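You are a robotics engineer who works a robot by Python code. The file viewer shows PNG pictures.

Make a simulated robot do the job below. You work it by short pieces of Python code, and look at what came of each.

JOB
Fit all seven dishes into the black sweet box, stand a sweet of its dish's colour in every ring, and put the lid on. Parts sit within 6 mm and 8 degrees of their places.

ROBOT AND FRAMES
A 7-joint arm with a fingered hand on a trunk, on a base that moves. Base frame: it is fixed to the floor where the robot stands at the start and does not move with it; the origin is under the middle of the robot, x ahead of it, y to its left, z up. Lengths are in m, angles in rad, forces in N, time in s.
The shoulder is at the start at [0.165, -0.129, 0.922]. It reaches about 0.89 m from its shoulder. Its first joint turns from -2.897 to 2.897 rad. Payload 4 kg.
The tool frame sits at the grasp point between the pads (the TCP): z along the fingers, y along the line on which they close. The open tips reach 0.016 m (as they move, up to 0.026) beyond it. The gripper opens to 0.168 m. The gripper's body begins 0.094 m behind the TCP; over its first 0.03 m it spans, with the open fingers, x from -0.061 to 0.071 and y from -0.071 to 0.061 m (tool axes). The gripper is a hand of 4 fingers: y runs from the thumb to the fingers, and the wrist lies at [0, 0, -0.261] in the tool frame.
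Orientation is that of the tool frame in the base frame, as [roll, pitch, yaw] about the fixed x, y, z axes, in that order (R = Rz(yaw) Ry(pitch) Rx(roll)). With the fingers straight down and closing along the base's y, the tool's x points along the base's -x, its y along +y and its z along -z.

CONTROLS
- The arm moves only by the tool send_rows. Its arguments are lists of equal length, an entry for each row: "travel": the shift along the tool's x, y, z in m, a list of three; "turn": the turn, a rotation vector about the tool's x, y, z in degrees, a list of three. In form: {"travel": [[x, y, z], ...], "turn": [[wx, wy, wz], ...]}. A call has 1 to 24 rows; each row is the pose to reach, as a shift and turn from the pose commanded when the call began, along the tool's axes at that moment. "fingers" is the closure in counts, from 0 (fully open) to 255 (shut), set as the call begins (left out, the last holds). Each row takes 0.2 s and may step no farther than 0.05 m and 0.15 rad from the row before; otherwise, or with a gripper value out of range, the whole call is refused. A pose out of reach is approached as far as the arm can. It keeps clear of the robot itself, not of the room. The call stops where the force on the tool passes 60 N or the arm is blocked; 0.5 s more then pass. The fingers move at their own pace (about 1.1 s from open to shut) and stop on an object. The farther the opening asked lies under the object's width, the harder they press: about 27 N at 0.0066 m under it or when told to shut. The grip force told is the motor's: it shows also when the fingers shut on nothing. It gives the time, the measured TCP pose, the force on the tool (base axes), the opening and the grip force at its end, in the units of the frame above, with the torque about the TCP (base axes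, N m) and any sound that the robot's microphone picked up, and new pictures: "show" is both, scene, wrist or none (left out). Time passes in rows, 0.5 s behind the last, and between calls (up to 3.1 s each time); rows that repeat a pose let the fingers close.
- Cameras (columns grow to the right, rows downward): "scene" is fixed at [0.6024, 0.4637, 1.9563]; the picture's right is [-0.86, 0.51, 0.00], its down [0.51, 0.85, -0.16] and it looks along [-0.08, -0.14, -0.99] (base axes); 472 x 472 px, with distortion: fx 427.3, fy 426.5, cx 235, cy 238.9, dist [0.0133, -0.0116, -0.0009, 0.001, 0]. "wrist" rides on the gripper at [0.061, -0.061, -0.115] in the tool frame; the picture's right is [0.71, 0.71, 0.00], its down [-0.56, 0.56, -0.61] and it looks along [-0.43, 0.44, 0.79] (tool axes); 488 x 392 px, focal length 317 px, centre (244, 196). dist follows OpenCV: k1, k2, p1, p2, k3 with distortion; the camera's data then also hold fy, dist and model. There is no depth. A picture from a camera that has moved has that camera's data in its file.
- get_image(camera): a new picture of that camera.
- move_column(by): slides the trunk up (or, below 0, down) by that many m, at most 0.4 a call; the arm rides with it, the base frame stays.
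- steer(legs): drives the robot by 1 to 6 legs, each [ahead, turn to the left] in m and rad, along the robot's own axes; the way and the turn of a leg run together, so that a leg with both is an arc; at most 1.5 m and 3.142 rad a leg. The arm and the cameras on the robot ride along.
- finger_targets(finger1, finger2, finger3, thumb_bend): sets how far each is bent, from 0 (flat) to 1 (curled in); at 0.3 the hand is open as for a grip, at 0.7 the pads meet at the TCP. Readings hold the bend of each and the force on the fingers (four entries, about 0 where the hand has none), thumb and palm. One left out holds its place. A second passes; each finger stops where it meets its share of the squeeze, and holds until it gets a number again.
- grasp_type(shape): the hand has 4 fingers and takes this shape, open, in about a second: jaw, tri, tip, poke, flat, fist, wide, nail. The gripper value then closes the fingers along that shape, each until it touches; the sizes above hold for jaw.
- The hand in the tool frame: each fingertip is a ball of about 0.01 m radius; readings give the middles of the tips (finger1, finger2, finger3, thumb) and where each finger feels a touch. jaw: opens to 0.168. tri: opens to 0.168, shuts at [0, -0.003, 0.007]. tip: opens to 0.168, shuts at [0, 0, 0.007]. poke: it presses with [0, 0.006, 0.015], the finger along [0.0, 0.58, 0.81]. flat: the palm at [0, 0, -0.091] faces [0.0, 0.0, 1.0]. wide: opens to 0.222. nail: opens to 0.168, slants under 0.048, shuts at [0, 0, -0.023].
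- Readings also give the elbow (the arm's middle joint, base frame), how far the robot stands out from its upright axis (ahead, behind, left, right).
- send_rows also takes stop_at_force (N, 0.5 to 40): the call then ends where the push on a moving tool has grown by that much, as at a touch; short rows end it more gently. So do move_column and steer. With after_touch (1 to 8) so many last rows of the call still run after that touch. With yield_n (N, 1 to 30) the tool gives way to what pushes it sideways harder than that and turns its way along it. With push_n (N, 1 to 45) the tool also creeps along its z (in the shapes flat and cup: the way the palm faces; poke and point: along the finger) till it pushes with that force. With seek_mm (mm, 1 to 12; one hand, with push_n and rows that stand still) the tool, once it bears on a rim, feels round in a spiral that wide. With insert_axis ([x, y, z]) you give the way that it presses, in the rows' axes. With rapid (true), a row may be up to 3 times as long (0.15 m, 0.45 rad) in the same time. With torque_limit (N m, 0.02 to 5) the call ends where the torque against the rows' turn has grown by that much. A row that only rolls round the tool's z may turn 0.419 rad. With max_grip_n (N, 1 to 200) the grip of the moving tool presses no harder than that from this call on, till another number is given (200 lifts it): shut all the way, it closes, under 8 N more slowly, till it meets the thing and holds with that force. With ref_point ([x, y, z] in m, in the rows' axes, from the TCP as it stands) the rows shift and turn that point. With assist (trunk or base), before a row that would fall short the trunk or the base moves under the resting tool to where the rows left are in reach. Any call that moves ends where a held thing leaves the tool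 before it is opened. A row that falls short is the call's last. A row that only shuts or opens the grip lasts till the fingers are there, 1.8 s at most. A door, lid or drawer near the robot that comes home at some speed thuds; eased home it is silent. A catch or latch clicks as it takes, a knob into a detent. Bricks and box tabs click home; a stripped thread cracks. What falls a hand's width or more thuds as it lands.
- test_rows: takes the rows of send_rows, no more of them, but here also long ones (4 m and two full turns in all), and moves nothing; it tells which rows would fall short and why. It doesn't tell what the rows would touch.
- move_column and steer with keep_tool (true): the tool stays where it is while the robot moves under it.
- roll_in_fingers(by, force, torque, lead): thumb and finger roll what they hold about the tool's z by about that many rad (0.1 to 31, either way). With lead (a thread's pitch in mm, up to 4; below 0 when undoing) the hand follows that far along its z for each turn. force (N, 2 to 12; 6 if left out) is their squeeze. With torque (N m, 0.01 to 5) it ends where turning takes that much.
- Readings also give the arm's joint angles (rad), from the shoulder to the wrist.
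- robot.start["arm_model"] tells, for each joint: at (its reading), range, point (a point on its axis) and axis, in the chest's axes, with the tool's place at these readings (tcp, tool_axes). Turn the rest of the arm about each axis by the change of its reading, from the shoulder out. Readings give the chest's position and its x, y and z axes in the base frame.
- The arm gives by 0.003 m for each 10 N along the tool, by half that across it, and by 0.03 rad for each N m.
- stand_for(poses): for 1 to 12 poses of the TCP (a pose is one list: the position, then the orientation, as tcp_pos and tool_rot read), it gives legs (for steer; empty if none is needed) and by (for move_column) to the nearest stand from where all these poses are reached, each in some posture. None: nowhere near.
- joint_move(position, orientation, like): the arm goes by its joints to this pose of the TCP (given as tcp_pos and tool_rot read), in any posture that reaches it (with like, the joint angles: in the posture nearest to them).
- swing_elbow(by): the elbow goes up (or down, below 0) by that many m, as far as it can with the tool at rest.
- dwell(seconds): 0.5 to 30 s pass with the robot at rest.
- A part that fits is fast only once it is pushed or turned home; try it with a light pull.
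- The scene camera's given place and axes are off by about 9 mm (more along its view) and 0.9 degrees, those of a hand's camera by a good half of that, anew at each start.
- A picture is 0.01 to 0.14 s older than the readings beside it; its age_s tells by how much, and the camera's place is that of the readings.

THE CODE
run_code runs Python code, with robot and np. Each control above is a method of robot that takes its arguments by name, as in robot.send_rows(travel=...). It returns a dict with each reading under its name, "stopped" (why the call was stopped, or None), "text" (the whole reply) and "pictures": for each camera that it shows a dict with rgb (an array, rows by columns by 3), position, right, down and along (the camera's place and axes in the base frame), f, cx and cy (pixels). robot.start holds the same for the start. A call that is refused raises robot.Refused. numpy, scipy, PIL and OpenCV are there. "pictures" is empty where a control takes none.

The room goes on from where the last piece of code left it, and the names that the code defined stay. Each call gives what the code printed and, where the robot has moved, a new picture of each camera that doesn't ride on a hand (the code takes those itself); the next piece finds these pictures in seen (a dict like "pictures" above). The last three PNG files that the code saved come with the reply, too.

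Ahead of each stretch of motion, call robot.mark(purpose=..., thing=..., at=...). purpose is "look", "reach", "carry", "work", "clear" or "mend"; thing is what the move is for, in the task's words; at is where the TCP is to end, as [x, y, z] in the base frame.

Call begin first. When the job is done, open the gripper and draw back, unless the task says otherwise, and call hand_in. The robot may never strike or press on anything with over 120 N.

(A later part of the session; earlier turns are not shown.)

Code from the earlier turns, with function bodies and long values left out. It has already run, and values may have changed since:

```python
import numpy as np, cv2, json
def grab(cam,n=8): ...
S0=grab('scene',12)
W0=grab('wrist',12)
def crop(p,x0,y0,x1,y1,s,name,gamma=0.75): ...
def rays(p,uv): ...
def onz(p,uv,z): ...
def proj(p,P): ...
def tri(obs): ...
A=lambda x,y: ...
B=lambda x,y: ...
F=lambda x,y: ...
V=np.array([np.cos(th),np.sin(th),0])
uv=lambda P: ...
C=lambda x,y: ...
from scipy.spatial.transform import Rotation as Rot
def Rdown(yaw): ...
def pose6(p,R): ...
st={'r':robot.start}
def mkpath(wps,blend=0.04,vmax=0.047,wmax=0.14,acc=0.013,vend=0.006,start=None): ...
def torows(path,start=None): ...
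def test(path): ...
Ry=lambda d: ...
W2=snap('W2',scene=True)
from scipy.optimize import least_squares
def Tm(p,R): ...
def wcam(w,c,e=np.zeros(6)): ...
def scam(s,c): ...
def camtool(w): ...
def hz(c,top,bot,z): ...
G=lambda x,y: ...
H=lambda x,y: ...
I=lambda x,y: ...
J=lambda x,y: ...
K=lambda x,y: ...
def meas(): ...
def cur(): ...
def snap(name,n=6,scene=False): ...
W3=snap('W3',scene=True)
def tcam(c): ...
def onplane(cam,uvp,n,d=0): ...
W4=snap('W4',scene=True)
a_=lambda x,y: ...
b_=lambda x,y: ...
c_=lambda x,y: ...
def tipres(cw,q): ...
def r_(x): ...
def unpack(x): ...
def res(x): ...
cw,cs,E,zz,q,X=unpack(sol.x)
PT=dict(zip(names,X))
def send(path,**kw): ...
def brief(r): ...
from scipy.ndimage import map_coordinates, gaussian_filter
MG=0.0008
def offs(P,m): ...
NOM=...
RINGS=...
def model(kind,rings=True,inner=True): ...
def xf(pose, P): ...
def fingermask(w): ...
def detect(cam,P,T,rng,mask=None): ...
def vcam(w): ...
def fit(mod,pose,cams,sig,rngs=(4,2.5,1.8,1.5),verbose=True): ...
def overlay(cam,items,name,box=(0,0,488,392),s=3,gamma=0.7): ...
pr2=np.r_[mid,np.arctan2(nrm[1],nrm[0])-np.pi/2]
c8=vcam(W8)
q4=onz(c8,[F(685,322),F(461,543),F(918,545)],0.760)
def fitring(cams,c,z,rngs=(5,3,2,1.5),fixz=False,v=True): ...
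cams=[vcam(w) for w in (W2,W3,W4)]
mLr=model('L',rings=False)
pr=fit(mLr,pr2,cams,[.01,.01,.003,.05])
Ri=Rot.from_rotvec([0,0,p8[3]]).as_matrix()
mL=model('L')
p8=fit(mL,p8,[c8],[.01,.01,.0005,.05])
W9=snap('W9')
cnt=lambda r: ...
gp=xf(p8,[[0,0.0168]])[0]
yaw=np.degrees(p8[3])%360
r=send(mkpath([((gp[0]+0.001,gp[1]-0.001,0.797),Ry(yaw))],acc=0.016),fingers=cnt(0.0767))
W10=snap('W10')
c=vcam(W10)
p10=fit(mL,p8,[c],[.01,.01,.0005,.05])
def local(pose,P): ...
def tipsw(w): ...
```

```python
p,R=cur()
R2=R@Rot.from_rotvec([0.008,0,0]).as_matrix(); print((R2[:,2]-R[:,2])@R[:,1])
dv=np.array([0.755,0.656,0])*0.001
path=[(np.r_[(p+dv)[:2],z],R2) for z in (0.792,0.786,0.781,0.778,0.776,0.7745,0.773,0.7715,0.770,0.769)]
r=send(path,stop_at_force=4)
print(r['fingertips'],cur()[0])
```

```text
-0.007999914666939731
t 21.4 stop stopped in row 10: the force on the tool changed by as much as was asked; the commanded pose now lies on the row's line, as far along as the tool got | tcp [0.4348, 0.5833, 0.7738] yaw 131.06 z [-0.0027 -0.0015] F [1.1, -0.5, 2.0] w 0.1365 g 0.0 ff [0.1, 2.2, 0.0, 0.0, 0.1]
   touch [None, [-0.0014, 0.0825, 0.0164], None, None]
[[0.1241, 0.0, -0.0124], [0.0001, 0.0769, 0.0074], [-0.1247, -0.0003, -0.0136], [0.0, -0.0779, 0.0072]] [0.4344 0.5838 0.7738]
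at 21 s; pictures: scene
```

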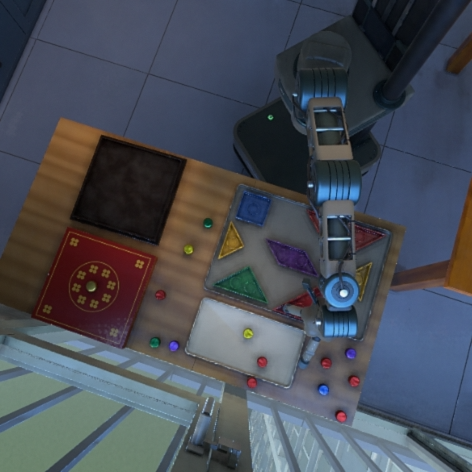

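```python
p,R=cur()
r=send([(p,R)]*4,fingers=17,push_n=3)
print(r['fingertips'],r['bend']); print(r['text'][-500:])
W11=snap('W11'); c=vcam(W11)
p11=fit(mL,np.r_[p10,0,0],[c],[.01,.01,.002,.05,.02,.02])
overlay(c,[(xf(p11,mL[0]),(0,255,0))],'a.png',s=2)
print(local(p11,tipsw(W11)))
```

```text
t 22.9 stop  | tcp [0.4326, 0.5862, 0.7772] yaw 131.23 z [-0.0043  0.005 ] F [-2.0, 1.8, 9.3] w 0.1505 g 5.0 ff [0.0, 4.8, 0.1, 0.0, 3.8]
   mean force [0.0, 0.53, 4.88]
   touch [None, [-0.0004, 0.0793, 0.0197], None, [-0.0007, -0.0758, 0.018]]
[[0.1145, -0.0002, -0.0043], [-0.0005, 0.0729, 0.0102], [-0.1138, 0.0004, -0.0043], [-0.0005, -0.0728, 0.01]] [0.14, 0.4, 0.14, 0.35]
728, 0.01]]
touch: [-, [-0.0004, 0.0793, 0.0197], -, [-0.0007, -0.0758, 0.018]]
joint angles: [-0.801, -0.258, 1.087, 0.798, -0.021, 1.253, -1.21]
elbow: [0.2972, 0.3358, 1.0931]
joints allow a turn about the tool's z of: [4.363, -1.745]
trunk travel left (down, up): [-0.486, 0.104]
robot x, y, heading: [-0.0022, -0.0013, -0.002]
stands out: [0.535, 0.255, 0.676, 0.267]
chest position: [-0.0009, -0.0007, 1.0022]
chest axes: [[1.0, 0.0005, 0.0005], [-0.0005, 1.0, 0.0003], [-0.0005, -0.0003, 1.0]]
W11 cam-tool [0.4323 0.5846 0.7774] [-0.0024  0.0061 -1.    ] yaw 131.20 minus cmd [-0.0021  0.0007  0.0036]
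fit [0.4453 0.5948 0.768 ] yaw -228.91 tilt [ 0.67 -0.16] n 451 med px 0.43
[[ 0.0004  0.131   0.0134]
 [ 0.0738  0.0161 -0.0004]
 [ 0.0014 -0.0973  0.0139]
 [-0.0719  0.0158 -0.0011]]
at 23 s; pictures: scene, a.png
```

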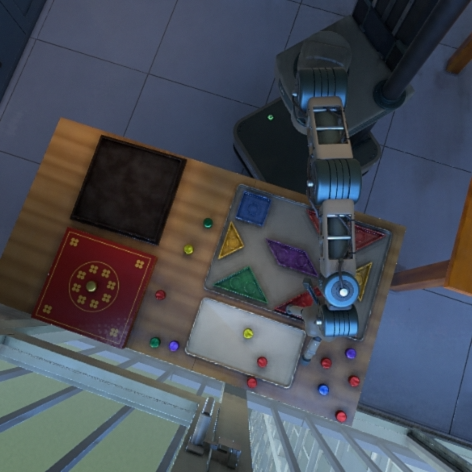

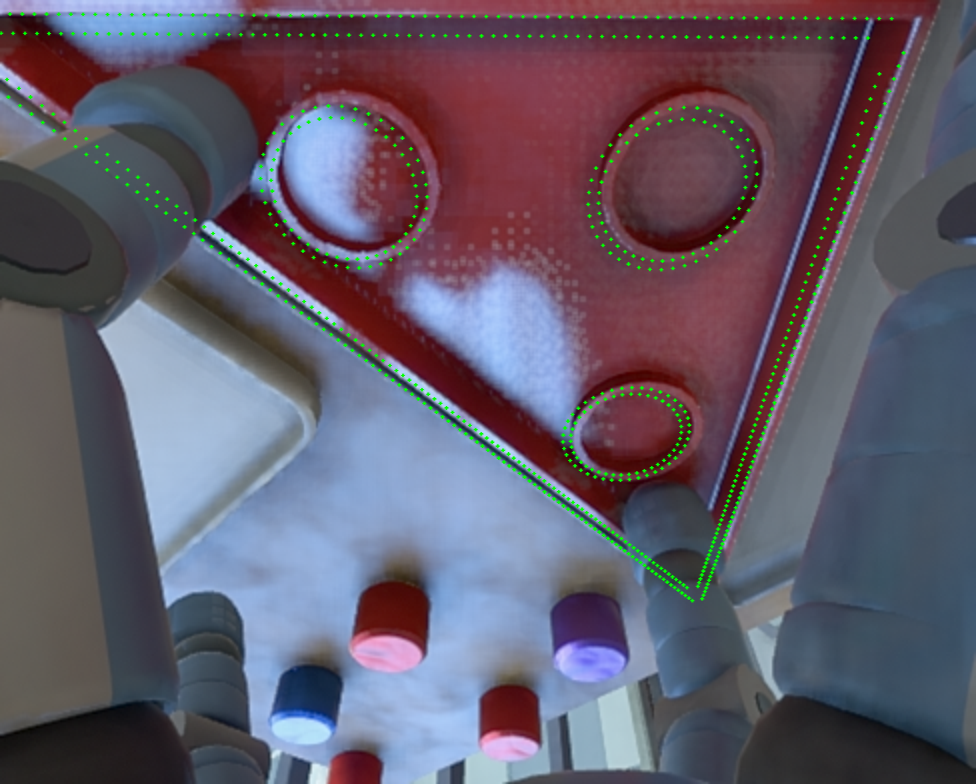

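```python
print(r['text'][:600])
p,R=cur()
r=send([(p+[0,0,0.001],R)]*3,fingers=51)
print(r['fingertips'],r['bend'])
W12=snap('W12'); c=vcam(W12)
p12=fit(mL,p10,[c],[.01,.01,.0005,.05],rngs=(8,5,3,2,1.5))
overlay(c,[(xf(p12,mL[0]),(0,255,0))],'a.png',s=2)
print(local(p12,tipsw(W12)))
```

```text
clock: 22.9
tcp_pos: [0.4326, 0.5862, 0.7772]
tool_rot: [3.135, 0.0, -2.422]
force: [-2.0, 1.8, 9.3]
mean force: [0.0, 0.53, 4.88]
moment: [0.14, 0.11, -0.02]
gripper_width: 0.1505
gripper_force: 5.0
shape: tip
bend: [0.14, 0.4, 0.14, 0.35]
finger forces: [0.0, 4.8, 0.1, 0.0, 3.8, 0.0]
fingertips: [[0.1145, -0.0002, -0.0043], [-0.0005, 0.0729, 0.0102], [-0.1138, 0.0004, -0.0043], [-0.0005, -0.0728, 0.01]]
touch: [-, [-0.0004, 0.0793, 0.0197], -, [-0.0007, -0.0758, 0.018]]
joint angles: [-0.801, -0.258, 1.087, 0.798, -0.021, 1.253, -1.21]
elbow: [0.2972, 0.3358, 1.0931]
joints allow a turn abou
t 24.2 stop  | tcp [0.4341, 0.5828, 0.7776] yaw 130.77 z [-0.0048 -0.0036] F [-1.2, 0.5, 6.7] w 0.0983 g 1.9 ff [2.9, 3.4, 0.0, 0.1, 1.2]
   mean force [-0.07, 2.49, 8.82]
   touch [[0.1061, -0.0002, 0.0088], [0.0003, 0.0579, 0.0155], None, [0.0009, -0.0592, 0.014]]
[[0.1058, 0.0, 0.0009], [-0.0002, 0.058, 0.0072], [-0.0983, 0.0002, 0.0047], [-0.0011, -0.0589, 0.0056]] [0.21, 0.47, 0.26, 0.46]
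W12 cam-tool [0.4317 0.5833 0.7762] [-0.0053 -0.0038 -1.    ] yaw 130.82 minus cmd [-0.0027 -0.0005  0.0014]
fit [0.4461 0.5946 0.7639] yaw -229.13 tilt [] n 395 med px 0.22
[[ 0.0009  0.124   0.0121]
 [ 0.0589  0.018   0.0051]
 [ 0.001  -0.08    0.0069]
 [-0.058   0.0172  0.0066]]
at 24 s; pictures: scene, a.png
```

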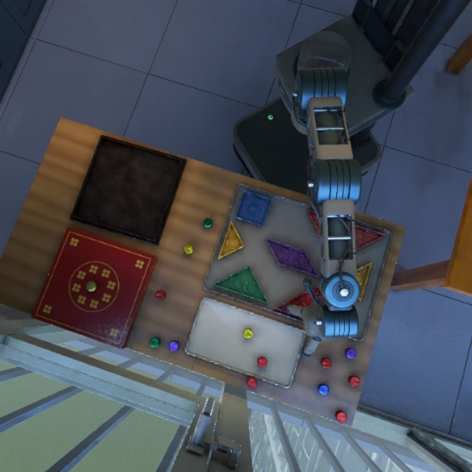

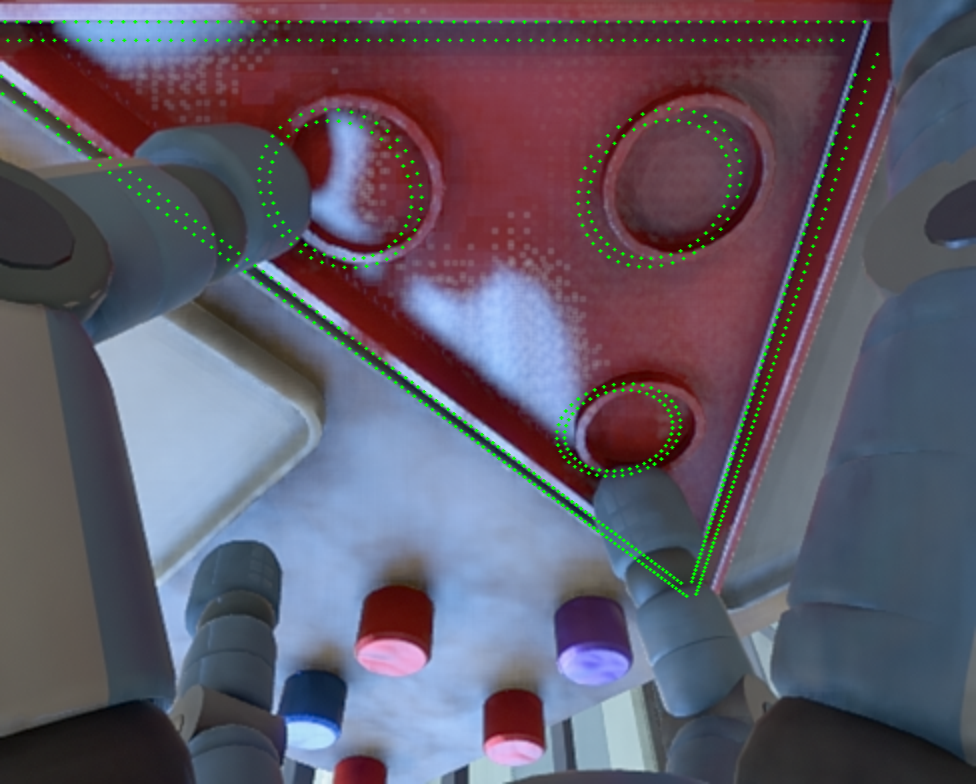

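```python
print(r['text'][:700])
p,R=cur()
r=send([(p+[0,0,d],R) for d in (0.004,0.010,0.015,0.018,0.018,0.018)])
print(r['fingertips'],r['bend'],r['shape'])
W13=snap('W13'); c=vcam(W13)
p13=fit(mL,p10,[c],[.01,.01,.0005,.05],rngs=(5,3,2,1.5))
overlay(c,[(xf(p13,mL[0]),(0,255,0))],'a.png',s=2)
print(local(p13,tipsw(W13)))
```

```text
clock: 24.2
tcp_pos: [0.4341, 0.5828, 0.7776]
tool_rot: [-3.142, -0.006, -2.43]
force: [-1.2, 0.5, 6.7]
mean force: [-0.07, 2.49, 8.82]
moment: [-0.05, 0.3, -0.15]
gripper_width: 0.0983
gripper_force: 1.9
shape: tip
bend: [0.21, 0.47, 0.26, 0.46]
finger forces: [2.9, 3.4, 0.0, 0.1, 1.2, 0.1]
fingertips: [[0.1058, 0.0, 0.0009], [-0.0002, 0.058, 0.0072], [-0.0983, 0.0002, 0.0047], [-0.0011, -0.0589, 0.0056]]
touch: [[0.1061, -0.0002, 0.0088], [0.0003, 0.0579, 0.0155], -, [0.0009, -0.0592, 0.014]]
joint angles: [-0.806, -0.255, 1.093, 0.787, -0.007, 1.269, -1.216]
elbow: [0.2973, 0.3373, 1.0928]
joints allow a turn about the tool's z of: [4.363, -1.745]
trunk travel left (down, up): [-0.486, 0.
t 25.0 stop stopped in row 2: the held thing left the tool; the commanded pose is now the measured one | tcp [0.4335, 0.5841, 0.7773] yaw 130.89 z [-0.0023 -0.0081] F [-0.3, 0.1, -0.2] w 0.1347 g 0.0 ff [0.0, 0.0, 0.1, 0.0, 0.1]
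[[0.1237, -0.0004, -0.0111], [-0.0004, 0.0769, 0.0076], [-0.1223, 0.0, -0.0113], [0.0002, -0.0768, 0.007]] [0.05, 0.38, 0.05, 0.38] tip
W13 cam-tool [0.433  0.5817 0.7753] [-0.0026 -0.0064 -1.    ] yaw 130.90 minus cmd [-0.0005 -0.0024 -0.002 ]
fit [0.4446 0.5934 0.7685] yaw -229.15 tilt [] n 452 med px 0.26
[[-0.0018  0.14    0.0186]
 [ 0.0756  0.0161 -0.0011]
 [-0.0012 -0.106   0.0173]
 [-0.0781  0.0166  0.    ]]
at 25 s; pictures: scene, a.png
```

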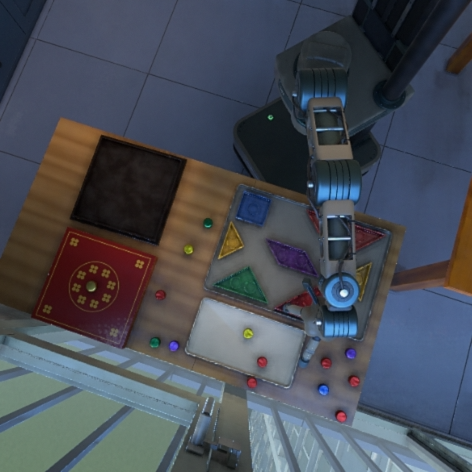

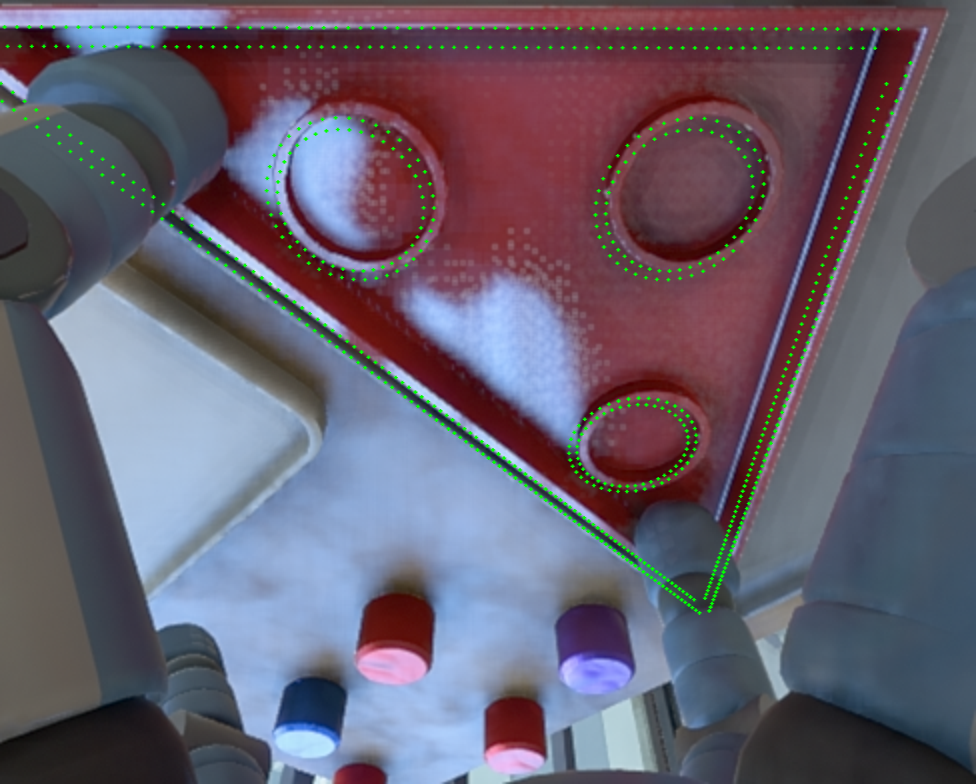

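```python
def gsearch(mod,pose,cams,rxy=0.008,ryaw=0.04,step=0.001):
    P,T,tag=mod; pose=np.array(pose,float); best=(-1,None)
    pre=[]
    for c in cams:
        img=gaussian_filter((c['rgb']/255.)**0.7*255,(0.7,0.7,0)); gy,gx=np.gradient(img,axis=(0,1)); pre.append((gx,gy))
    dd=np.arange(-rxy,rxy+1e-9,step); DX,DY=[a.ravel() for a in np.meshgrid(dd,dd)]
    for dyaw in (np.arange(-ryaw,ryaw+1e-9,0.01) if ryaw else [0]):
        q=pose.copy(); q[3]+=dyaw; W=xf(q,P); WT_=xf(q,P+T)-W; sc=np.zeros(len(DX))
        for c,(gx,gy) in zip(cams,pre):
            keep=(W-c['position'])@c['along']>0.04
            if not keep.any(): continue
            Wk=W[keep]; u=proj(c,Wk); t=proj(c,Wk+WT_[keep]*0.001)-u; t/=np.linalg.norm(t,axis=1,keepdims=True)
            jx=(proj(c,Wk+[0.001,0,0])-u)/0.001; jy=(proj(c,Wk+[0,0.001,0])-u)/0.001
            Uq=u[None]+DX[:,None,None]*jx+DY[:,None,None]*jy; H,Wd=gx.shape[:2]
            ix=Uq[...,0].astype(int); iy=Uq[...,1].astype(int); ok=(ix>=0)&(ix<Wd)&(iy>=0)&(iy<H); ix=ix.clip(0,Wd-1); iy=iy.clip(0,H-1)
            if c.get('mask') is not None: ok&=c['mask'][iy,ix]==0
            gn=np.linalg.norm(-gx[iy,ix]*t[None,:,1,None]+gy[iy,ix]*t[None,:,0,None],axis=-1); gt=np.linalg.norm(gx[iy,ix]*t[None,:,0,None]+gy[iy,ix]*t[None,:,1,None],axis=-1)
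            sc+=(np.clip(gn-gt,0,8)*ok).sum(1)
        k=sc.argmax()
        if sc[k]>best[0]: q[0]+=DX[k]; q[1]+=DY[k]; best=(sc[k],q)
    return best[1]
def locate(mod,pose,cams,sig=(.01,.01,.0005,.05),**k):
    return fit(mod,gsearch(mod,pose,cams,**k),cams,sig,rngs=(2,1.5,1.5))
p13=locate(mL,p10,[c])
overlay(c,[(xf(p13,mL[0]),(0,255,0))],'a.png',s=2)
print(local(p13,tipsw(W13)))
```

```text
fit [0.4423 0.5905 0.77  ] yaw -229.15 tilt [] n 645 med px 0.31
[[-0.0011  0.1364  0.0172]
 [ 0.0762  0.0125 -0.0025]
 [-0.0005 -0.1096  0.0159]
 [-0.0775  0.0129 -0.0015]]
at 25 s; pictures: a.png
```

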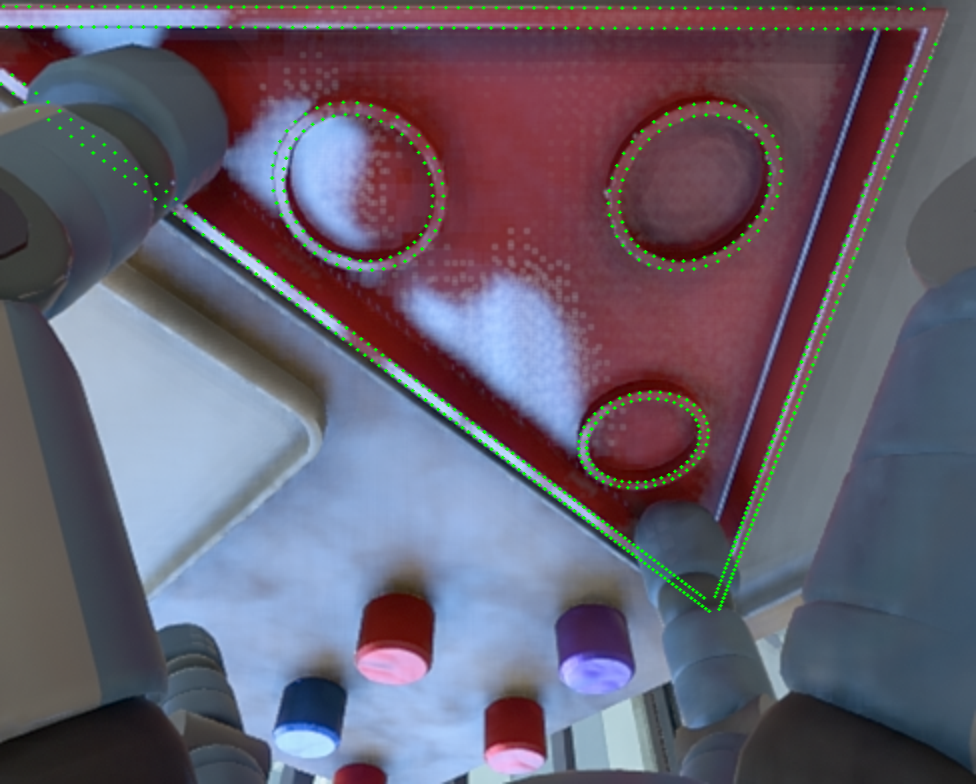

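```python
st['cmd']=((W13['tp']+W13['rp'])/2,Rot.from_matrix([W13['tR'],W13['rR']]).mean().as_matrix())
p,R=cur()
r=send([(p-V*0.001-[0,0,0.0005],Ry(130.9))]*3,fingers=17)
print(r['fingertips'],r['bend'])
W14=snap('W14'); c=vcam(W14)
p14=locate(mL,p13,[c])
overlay(c,[(xf(p14,mL[0]),(0,255,0))],'a.png',s=2)
print(local(p14,tipsw(W14)))
```

```text
t 26.1 stop  | tcp [0.4337, 0.5833, 0.776] yaw 130.89 z [0.0011 0.0018] F [0.4, 0.8, 1.5] w 0.1579 g 0.1 ff [0.0, 1.1, 0.1, 0.0, 1.5]
   mean force [0.26, 0.91, 0.26]
   touch [None, [0.0059, 0.0942, 0.0146], None, [0.0007, -0.0933, 0.0119]]
[[0.1241, -0.0003, -0.0125], [-0.0005, 0.0867, 0.0071], [-0.1238, -0.0001, -0.0121], [-0.0008, -0.0876, 0.0067]] [0.05, 0.33, 0.05, 0.32]
W14 cam-tool [0.432  0.5822 0.7764] [ 0.0006 -0.0002 -1.    ] yaw 130.94 minus cmd [-0.0006 -0.      0.0006]
fit [0.4417 0.5903 0.7707] yaw -229.31 tilt [] n 595 med px 0.24
[[-0.0006  0.1367  0.0182]
 [ 0.0869  0.0125 -0.0014]
 [ 0.0007 -0.1111  0.0179]
 [-0.0874  0.0115 -0.0009]]
at 26 s; pictures: scene, a.png
```

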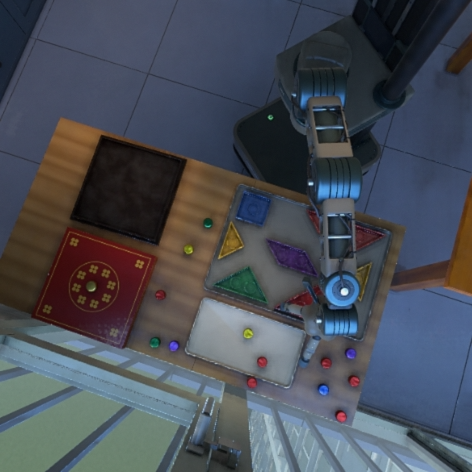

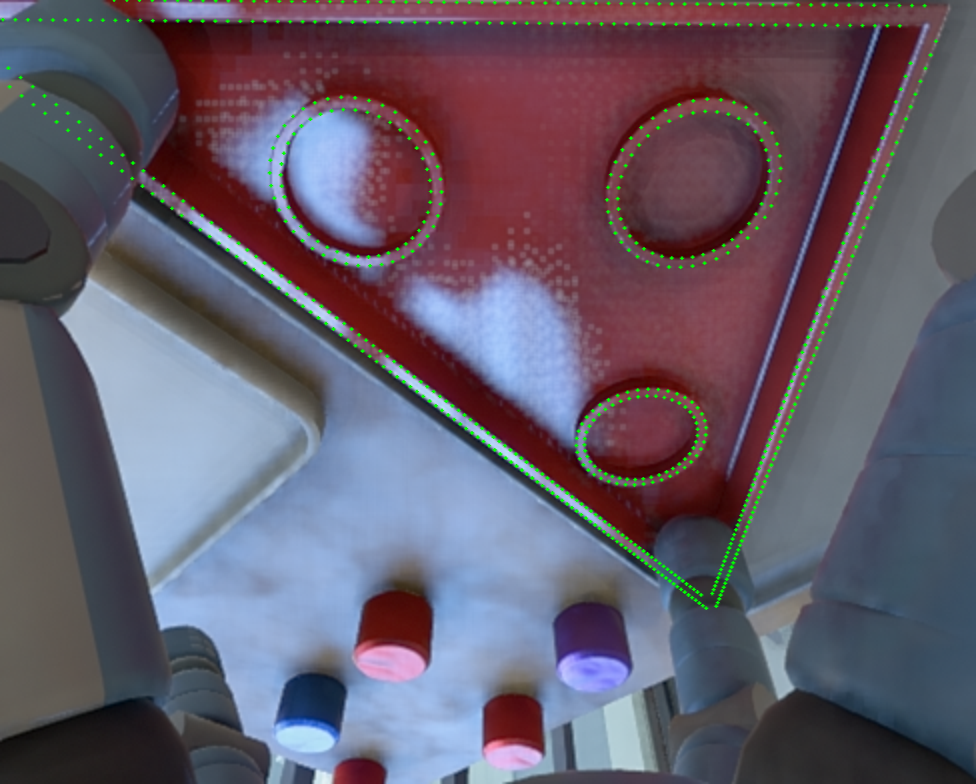

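```python
robot.mark(purpose='carry',thing='red dish',at=[0.77,0.085,0.778])
p,R=cur()
r=send([(p+[0,0,d],R) for d in (0,0,0.002,0.005,0.009,0.012)],fingers=10)
print(r['fingertips'],r['bend'])
W15=snap('W15'); c=vcam(W15)
p15=locate(mL,np.r_[p14[:2],p14[2]+0.012,p14[3],0,0],[c],sig=(.01,.01,.005,.05,.1,.1))
overlay(c,[(xf(p15,mL[0]),(0,255,0))],'a.png',s=2)
print(local(p15,tipsw(W15)))
```

```text
t 28.2 stop  | tcp [0.4316, 0.5826, 0.787] yaw 130.94 z [0.0034 0.0022] F [-0.6, -0.7, -0.8] w 0.1604 g 0.0 ff [0.1, 8.4, 0.0, 0.0, 8.6]
   touch [None, [0.0014, 0.0927, 0.0124], None, [0.0016, -0.0933, 0.0106]]
[[0.1241, -0.0003, -0.0125], [0.0006, 0.0882, 0.0069], [-0.1238, -0.0001, -0.0121], [-0.0003, -0.0896, 0.0068]] [0.05, 0.33, 0.05, 0.32]
W15 cam-tool [0.4317 0.5818 0.7865] [ 0.003  0.001 -1.   ] yaw 131.01 minus cmd [-0.0008 -0.0005 -0.0012]
fit [0.44   0.5877 0.7821] yaw -228.66 tilt [ 0.27 -0.43] n 427 med px 0.26
[[ 0.0014  0.1342  0.0166]
 [ 0.0892  0.0102 -0.0026]
 [ 0.0002 -0.1137  0.0169]
 [-0.0886  0.0103 -0.0022]]
at 28 s; pictures: scene, a.png
```

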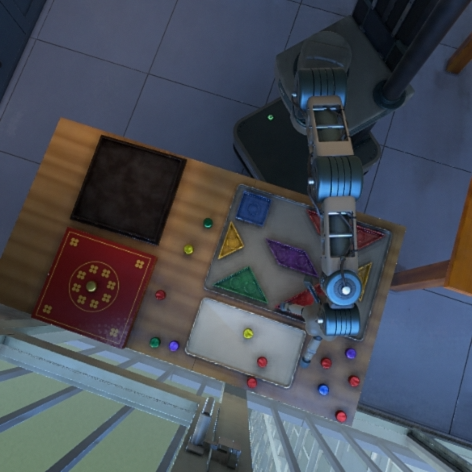

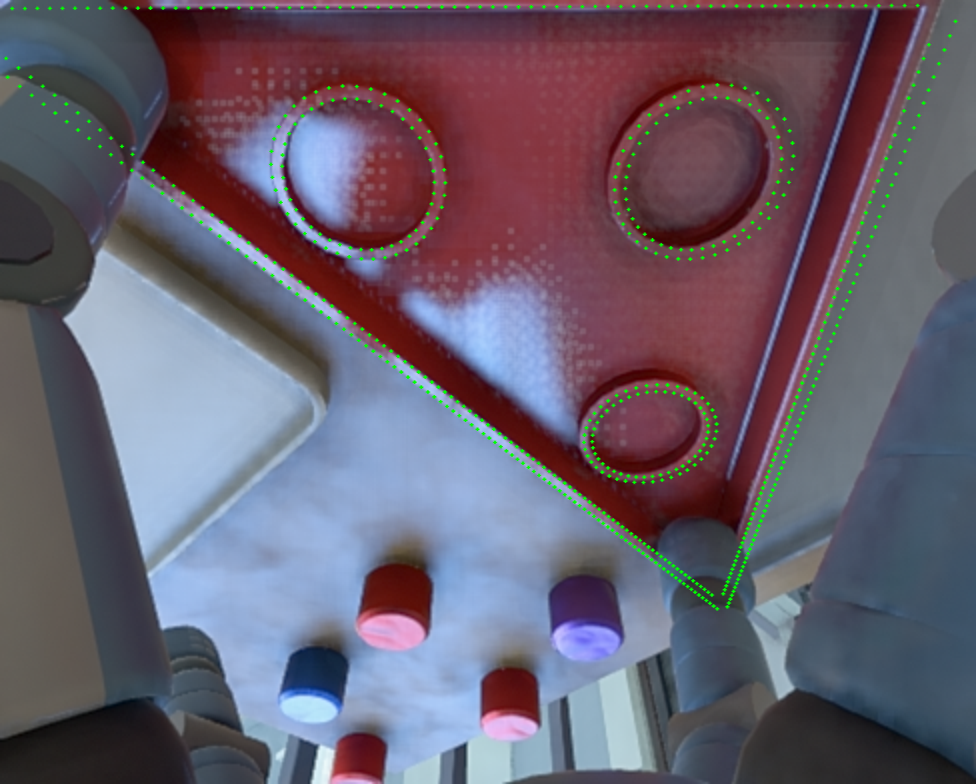

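```python
def fitq(mod,pose,cams,sig,rngs=(3,2,1.5,1.5)):
    p=fit(mod,pose,cams,sig,rngs=rngs,verbose=False); P,T,_=mod; sc=0
    for c in cams:
        q,n,ok=detect(c,xf(p,P),xf(p,P+T)-xf(p,P),1.5,c.get('mask')); e=((proj(c,xf(p,P))-q)*n).sum(1); sc+=(ok*np.exp(-(e/0.6)**2)).sum()
    return sc,p
def held(mod,pose,cams,tilts,axis=0,pivot=(0,0.012,-0.006),dzs=(0,)):
    out=[]
    for t in tilts:
      for dz in dzs:
        q=np.r_[pose[:4],0,0]; q[2]+=dz; a=xf(q,[pivot])[0]; q[4+axis]=np.radians(t); q[:3]+=a-xf(q,[pivot])[0]
        q=gsearch(mod,q,cams,rxy=0.004,ryaw=0.01)
        out.append(fitq(mod,q,cams,(.01,.01,.005,.05,.1,.1)))
    out.sort(key=lambda a:-a[0]); p=out[0][1]
    print('held',p[:3],'yaw %.2f'%np.degrees(p[3]),'tilt',np.degrees(p[4:]).round(2),'scores',[int(o[0]) for o in out[:5]]); return p
p15=held(mL,np.r_[p14[:2],p14[2]+0.011,p14[3]],[c],(0,-2,-4,-6,-8))
overlay(c,[(xf(p15,mL[0]),(0,255,0))],'a.png',s=2)
print(xf(p15,offs(NOM['L'],MG)))
```

```text
held [0.4404 0.5881 0.7813] yaw -229.13 tilt [-2.37  0.31] scores [444, 444, 443, 319, 319]
[[0.517  0.4983 0.7819]
 [0.3626 0.6769 0.7806]
 [0.3506 0.5104 0.7764]]
at 28 s; pictures: a.png
```

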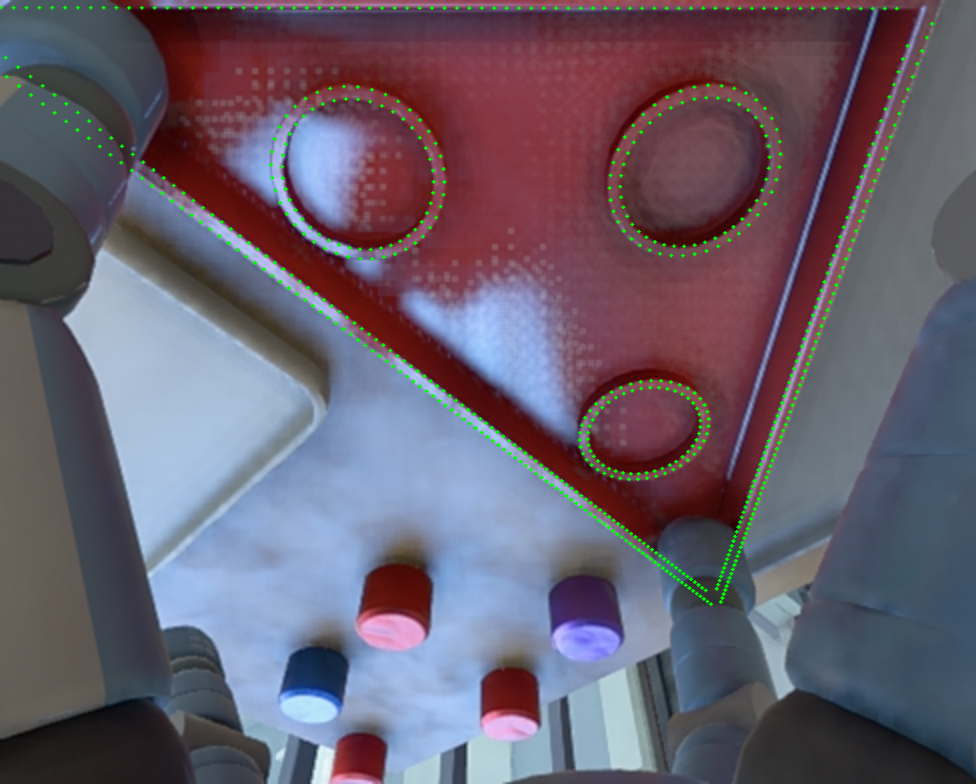

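```python
c0=vcam(W0); cS=scam(S0,cs)
Bq=lambda x,y:(120+x/6,110+y/6)
print('lid top corner',tri([(c0,Bq(620,1043)),(cS,B(812,790))]),tri([(c0,Bq(603,1460)),(cS,B(615,1342))]))
for z in (0.784,0.788): print('lid h',z,hz(c0,Bq(620,1043),Bq(622,958),z), onz(c0,Bq(622,958),0.749),onz(c0,Bq(620,1043),z))
print('knob',PT['knob'])
print('foot',onz(c0,[Bq(592,112)],0.749),onz(cS,B(1000,208),0.753))
crop(W0,170,115,235,165,20,'a.png',0.5)
crop(W0,55,225,235,290,8,'b.png',0.5)
crop(S0,62,128,195,250,11,'c.png',0.45)
```

```text
lid top corner (array([0.7276, 0.2179, 0.7846]), [np.float64(0.000598929436342889), np.float64(0.0005989294363429545)]) (array([0.9225, 0.391 , 0.7882]), [np.float64(0.00030063483720219514), np.float64(0.00030063483720202085)])
lid h 0.784 (np.float64(0.0333), np.float64(0.5160832199616815)) [0.7298 0.2193 0.749 ] [0.7276 0.2187 0.784 ]
lid h 0.788 (np.float64(0.0329), np.float64(0.5164500753093808)) [0.7298 0.2193 0.749 ] [0.7235 0.2152 0.788 ]
knob [0.9128 0.2055 0.8073]
foot [0.5136 0.0091 0.749 ] [0.5121 0.0041 0.753 ]
at 28 s; pictures: a.png, b.png, c.png
```

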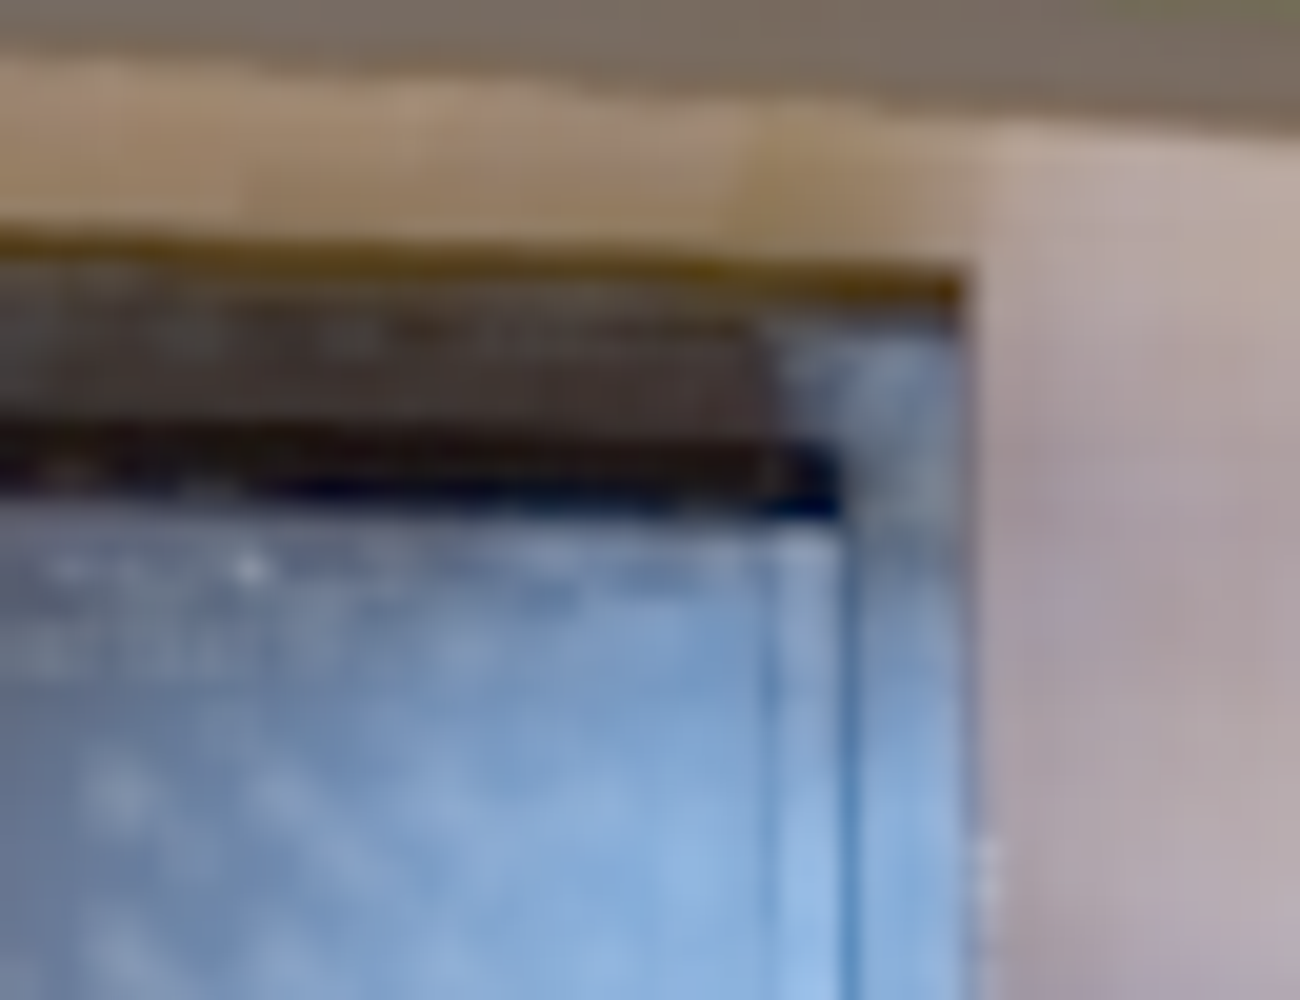

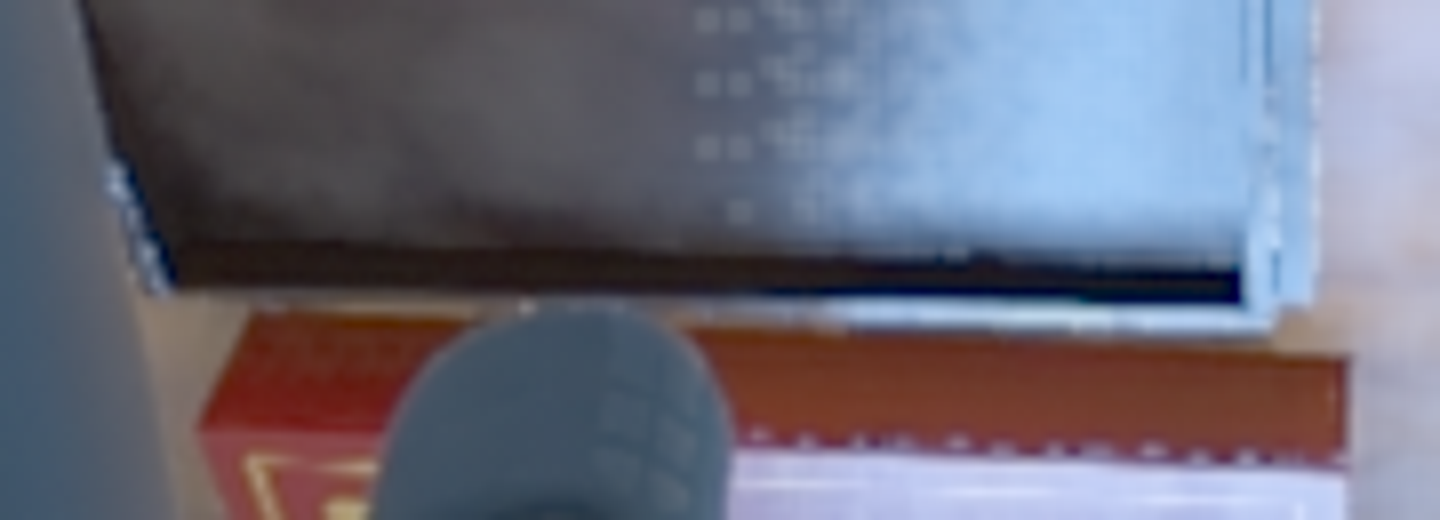

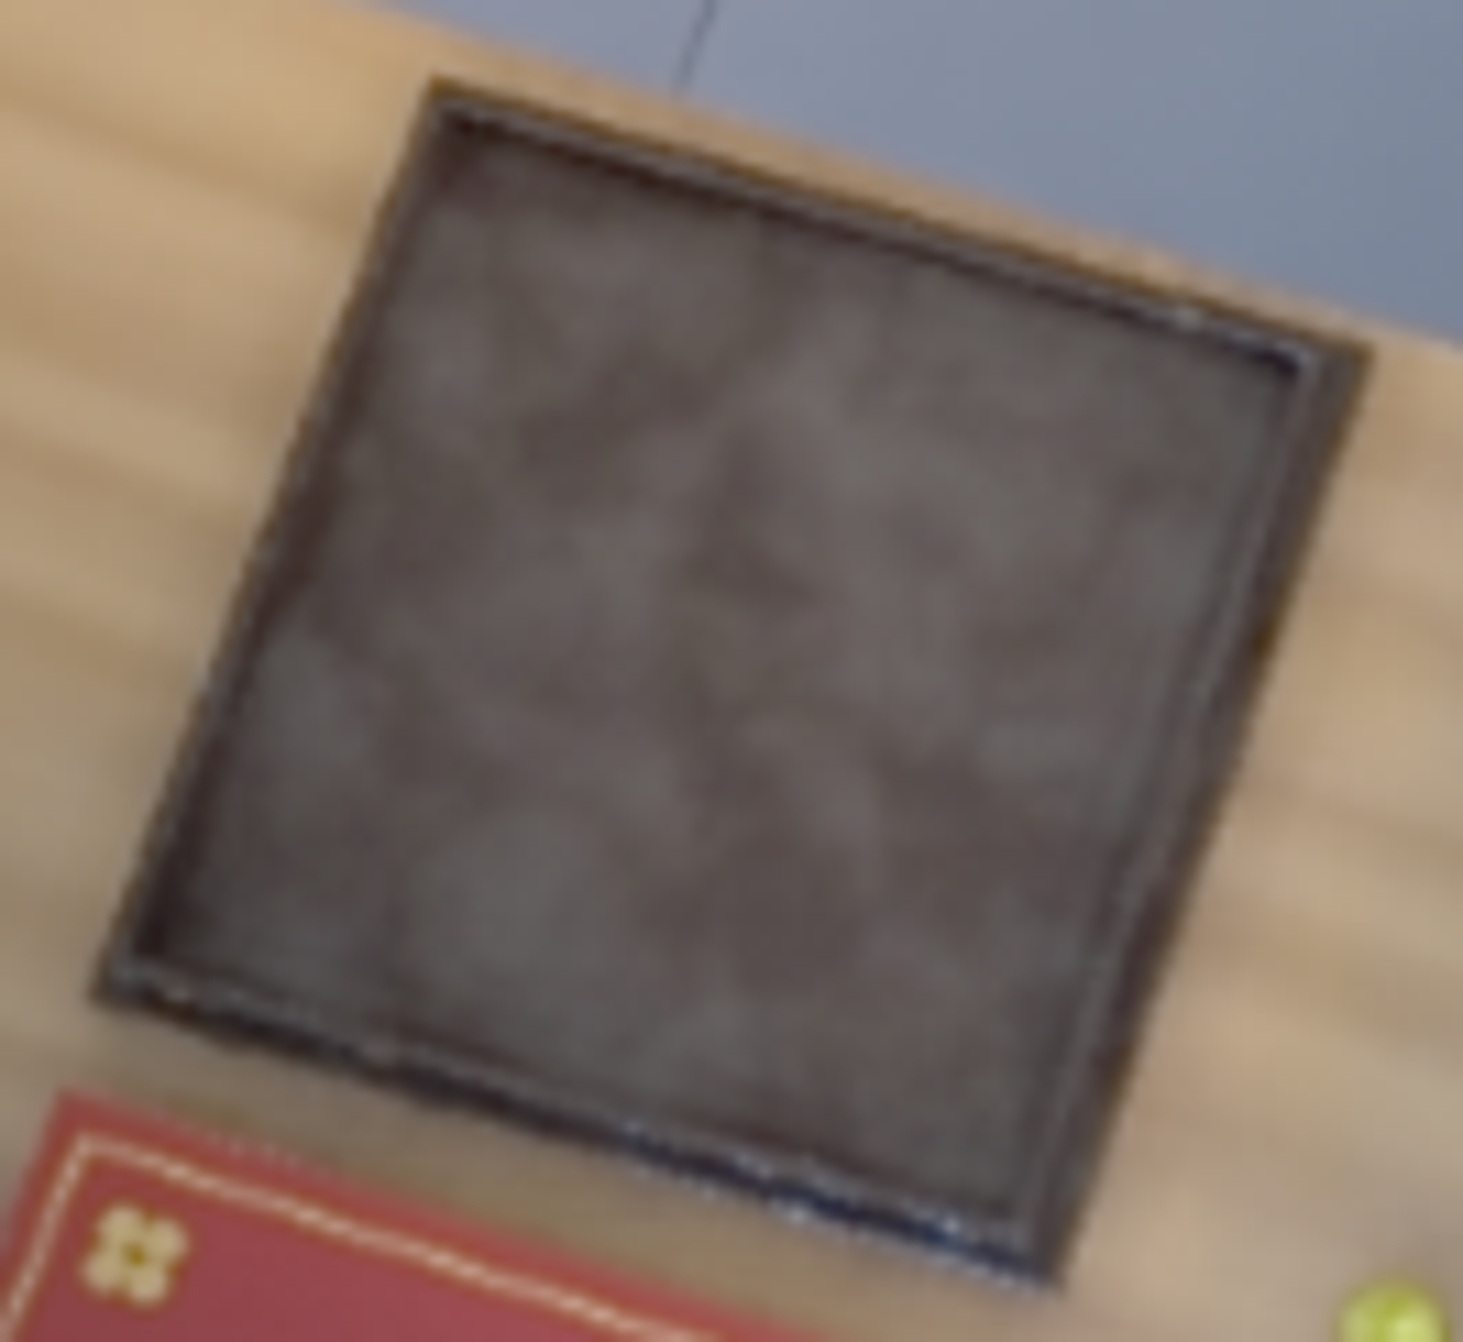

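```python
a_=lambda x,y:(170+x/20,115+y/20); b_=lambda x,y:(55+x/8,225+y/8); c_=lambda x,y:(62+x/11,128+y/11)
print('plate',hz(c0,a_(968,328),a_(972,265),0.757),'wall outer',hz(c0,a_(845,525),a_(840,440),0.768),'wall inner',hz(c0,b_(1240,303),b_(1240,265),0.768))
for z in (0.765,0.768,0.771):
    P=onz(c0,[a_(845,525),a_(775,575),b_(1240,303),b_(1275,335),b_(180,288)],z); print(z,uv(P).tolist(),np.linalg.norm(P[1]-P[2]),np.linalg.norm(P[4]-P[2]))
    Q=onz(cS,[c_(448,112),c_(1300,362),c_(1018,1228),c_(135,955)],z); print('  ',uv(Q).tolist(),np.linalg.norm(Q-np.roll(Q,1,0),axis=1),Q.mean(0))
Q=onz(cS,[c_(432,72),c_(1378,347),c_(1060,1290),c_(88,1000)],0.754); print(uv(Q).tolist(),np.linalg.norm(Q-np.roll(Q,1,0),axis=1),Q.mean(0))
print(uv(onz(c0,[a_(968,328),b_(1315,305)],0.757)))
```

```text
plate (np.float64(0.009600000000000001), np.float64(0.23185703522327875)) wall outer (np.float64(0.0119), np.float64(0.930070076745749)) wall inner (np.float64(0.0112), np.float64(0.5042991424037612))
0.765 [[-0.338, 0.405], [-0.342, 0.409], [-0.339, 0.657], [-0.331, 0.668], [-0.582, 0.669]] 0.24803462507831608 0.24354929556922902
   [[-0.588, 0.409], [-0.347, 0.402], [-0.337, 0.646], [-0.58, 0.651]] [0.2425 0.241  0.2437 0.2434] [ 0.7016 -0.0035  0.765 ]
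0.768 [[-0.337, 0.403], [-0.342, 0.408], [-0.339, 0.654], [-0.331, 0.664], [-0.58, 0.666]] 0.2461166305063571 0.24166598501628184
   [[-0.586, 0.41], [-0.346, 0.403], [-0.336, 0.646], [-0.579, 0.652]] [0.2418 0.2404 0.2431 0.2428] [ 0.7013 -0.0024  0.768 ]
0.771 [[-0.337, 0.402], [-0.342, 0.406], [-0.339, 0.65], [-0.331, 0.661], [-0.578, 0.662]] 0.24419863593439786 0.23978267446333493
   [[-0.585, 0.411], [-0.345, 0.404], [-0.335, 0.647], [-0.578, 0.652]] [0.2412 0.2398 0.2425 0.2422] [ 0.7011 -0.0012  0.771 ]
[[-0.601, 0.396], [-0.331, 0.389], [-0.323, 0.657], [-0.592, 0.665]] [0.2692 0.27   0.2683 0.2689] [ 0.7006 -0.003   0.754 ]
[[-0.33   0.394]
 [-0.322  0.666]]
at 28 s; pictures: none, as the robot has not moved
```

```python
p,R=cur()
path=mkpath([(p+[0.005,-0.01,0.053],Ry(131)),((0.665,0.03,0.84),Ry(132.6))],blend=0.03,vmax=0.042,acc=0.008)
print(len(path)); r=send(path)
if r['stopped'] is None and r['finger forces'][1]>2:
    W16=snap('W16',scene=True)
    r=robot.steer(legs=[[0.06,0.0]]); st['r']=r; brief(r); print(r['robot x, y, heading'],r['chest position'],r['chest axes'])
    st['cmd']=(cur()[0]+[0.06,0,0],cur()[1])
    W17=snap('W17',scene=True)
    crop(W16,0,0,488,392,2,'a.png',0.6);crop(W17,0,0,488,392,3,'b.png',0.6)
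```

```text
20
t 32.7 stop  | tcp [0.6642, 0.0279, 0.8378] yaw 132.38 z [-0.0038  0.0041] F [-0.4, -0.1, -1.1] w 0.1611 g 0.0 ff [0.0, 17.9, 0.0, 0.1, 17.9]
   touch [None, [0.0008, 0.0948, 0.0112], None, [0.0008, -0.0956, 0.0113]]
W16 cam-tool [0.664  0.0271 0.8375] [-0.0039  0.0031 -1.    ] yaw 132.37 minus cmd [-0.001  -0.0029 -0.0025]
t 34.1 stop  | tcp [0.7258, 0.0287, 0.8374] yaw 132.38 z [-0.0024  0.0027] F [-0.4, -0.1, -1.0] w 0.1615 g 0.1 ff [0.0, 18.4, 0.1, 0.0, 18.2]
   touch [None, [0.0013, 0.0951, 0.0108], None, [0.0012, -0.095, 0.0105]]
[0.0587, -0.001, -0.004] [0.0602, 0.0005, 1.0013] [[1.0, -0.0001, -0.0003], [0.0001, 1.0, -0.0001], [0.0003, 0.0001, 1.0]]
W17 cam-tool [0.725  0.0273 0.8373] [-0.0027  0.0011 -1.    ] yaw 132.45 minus cmd [ 0.     -0.0027 -0.0027]
at 34 s; pictures: scene, a.png, b.png
```

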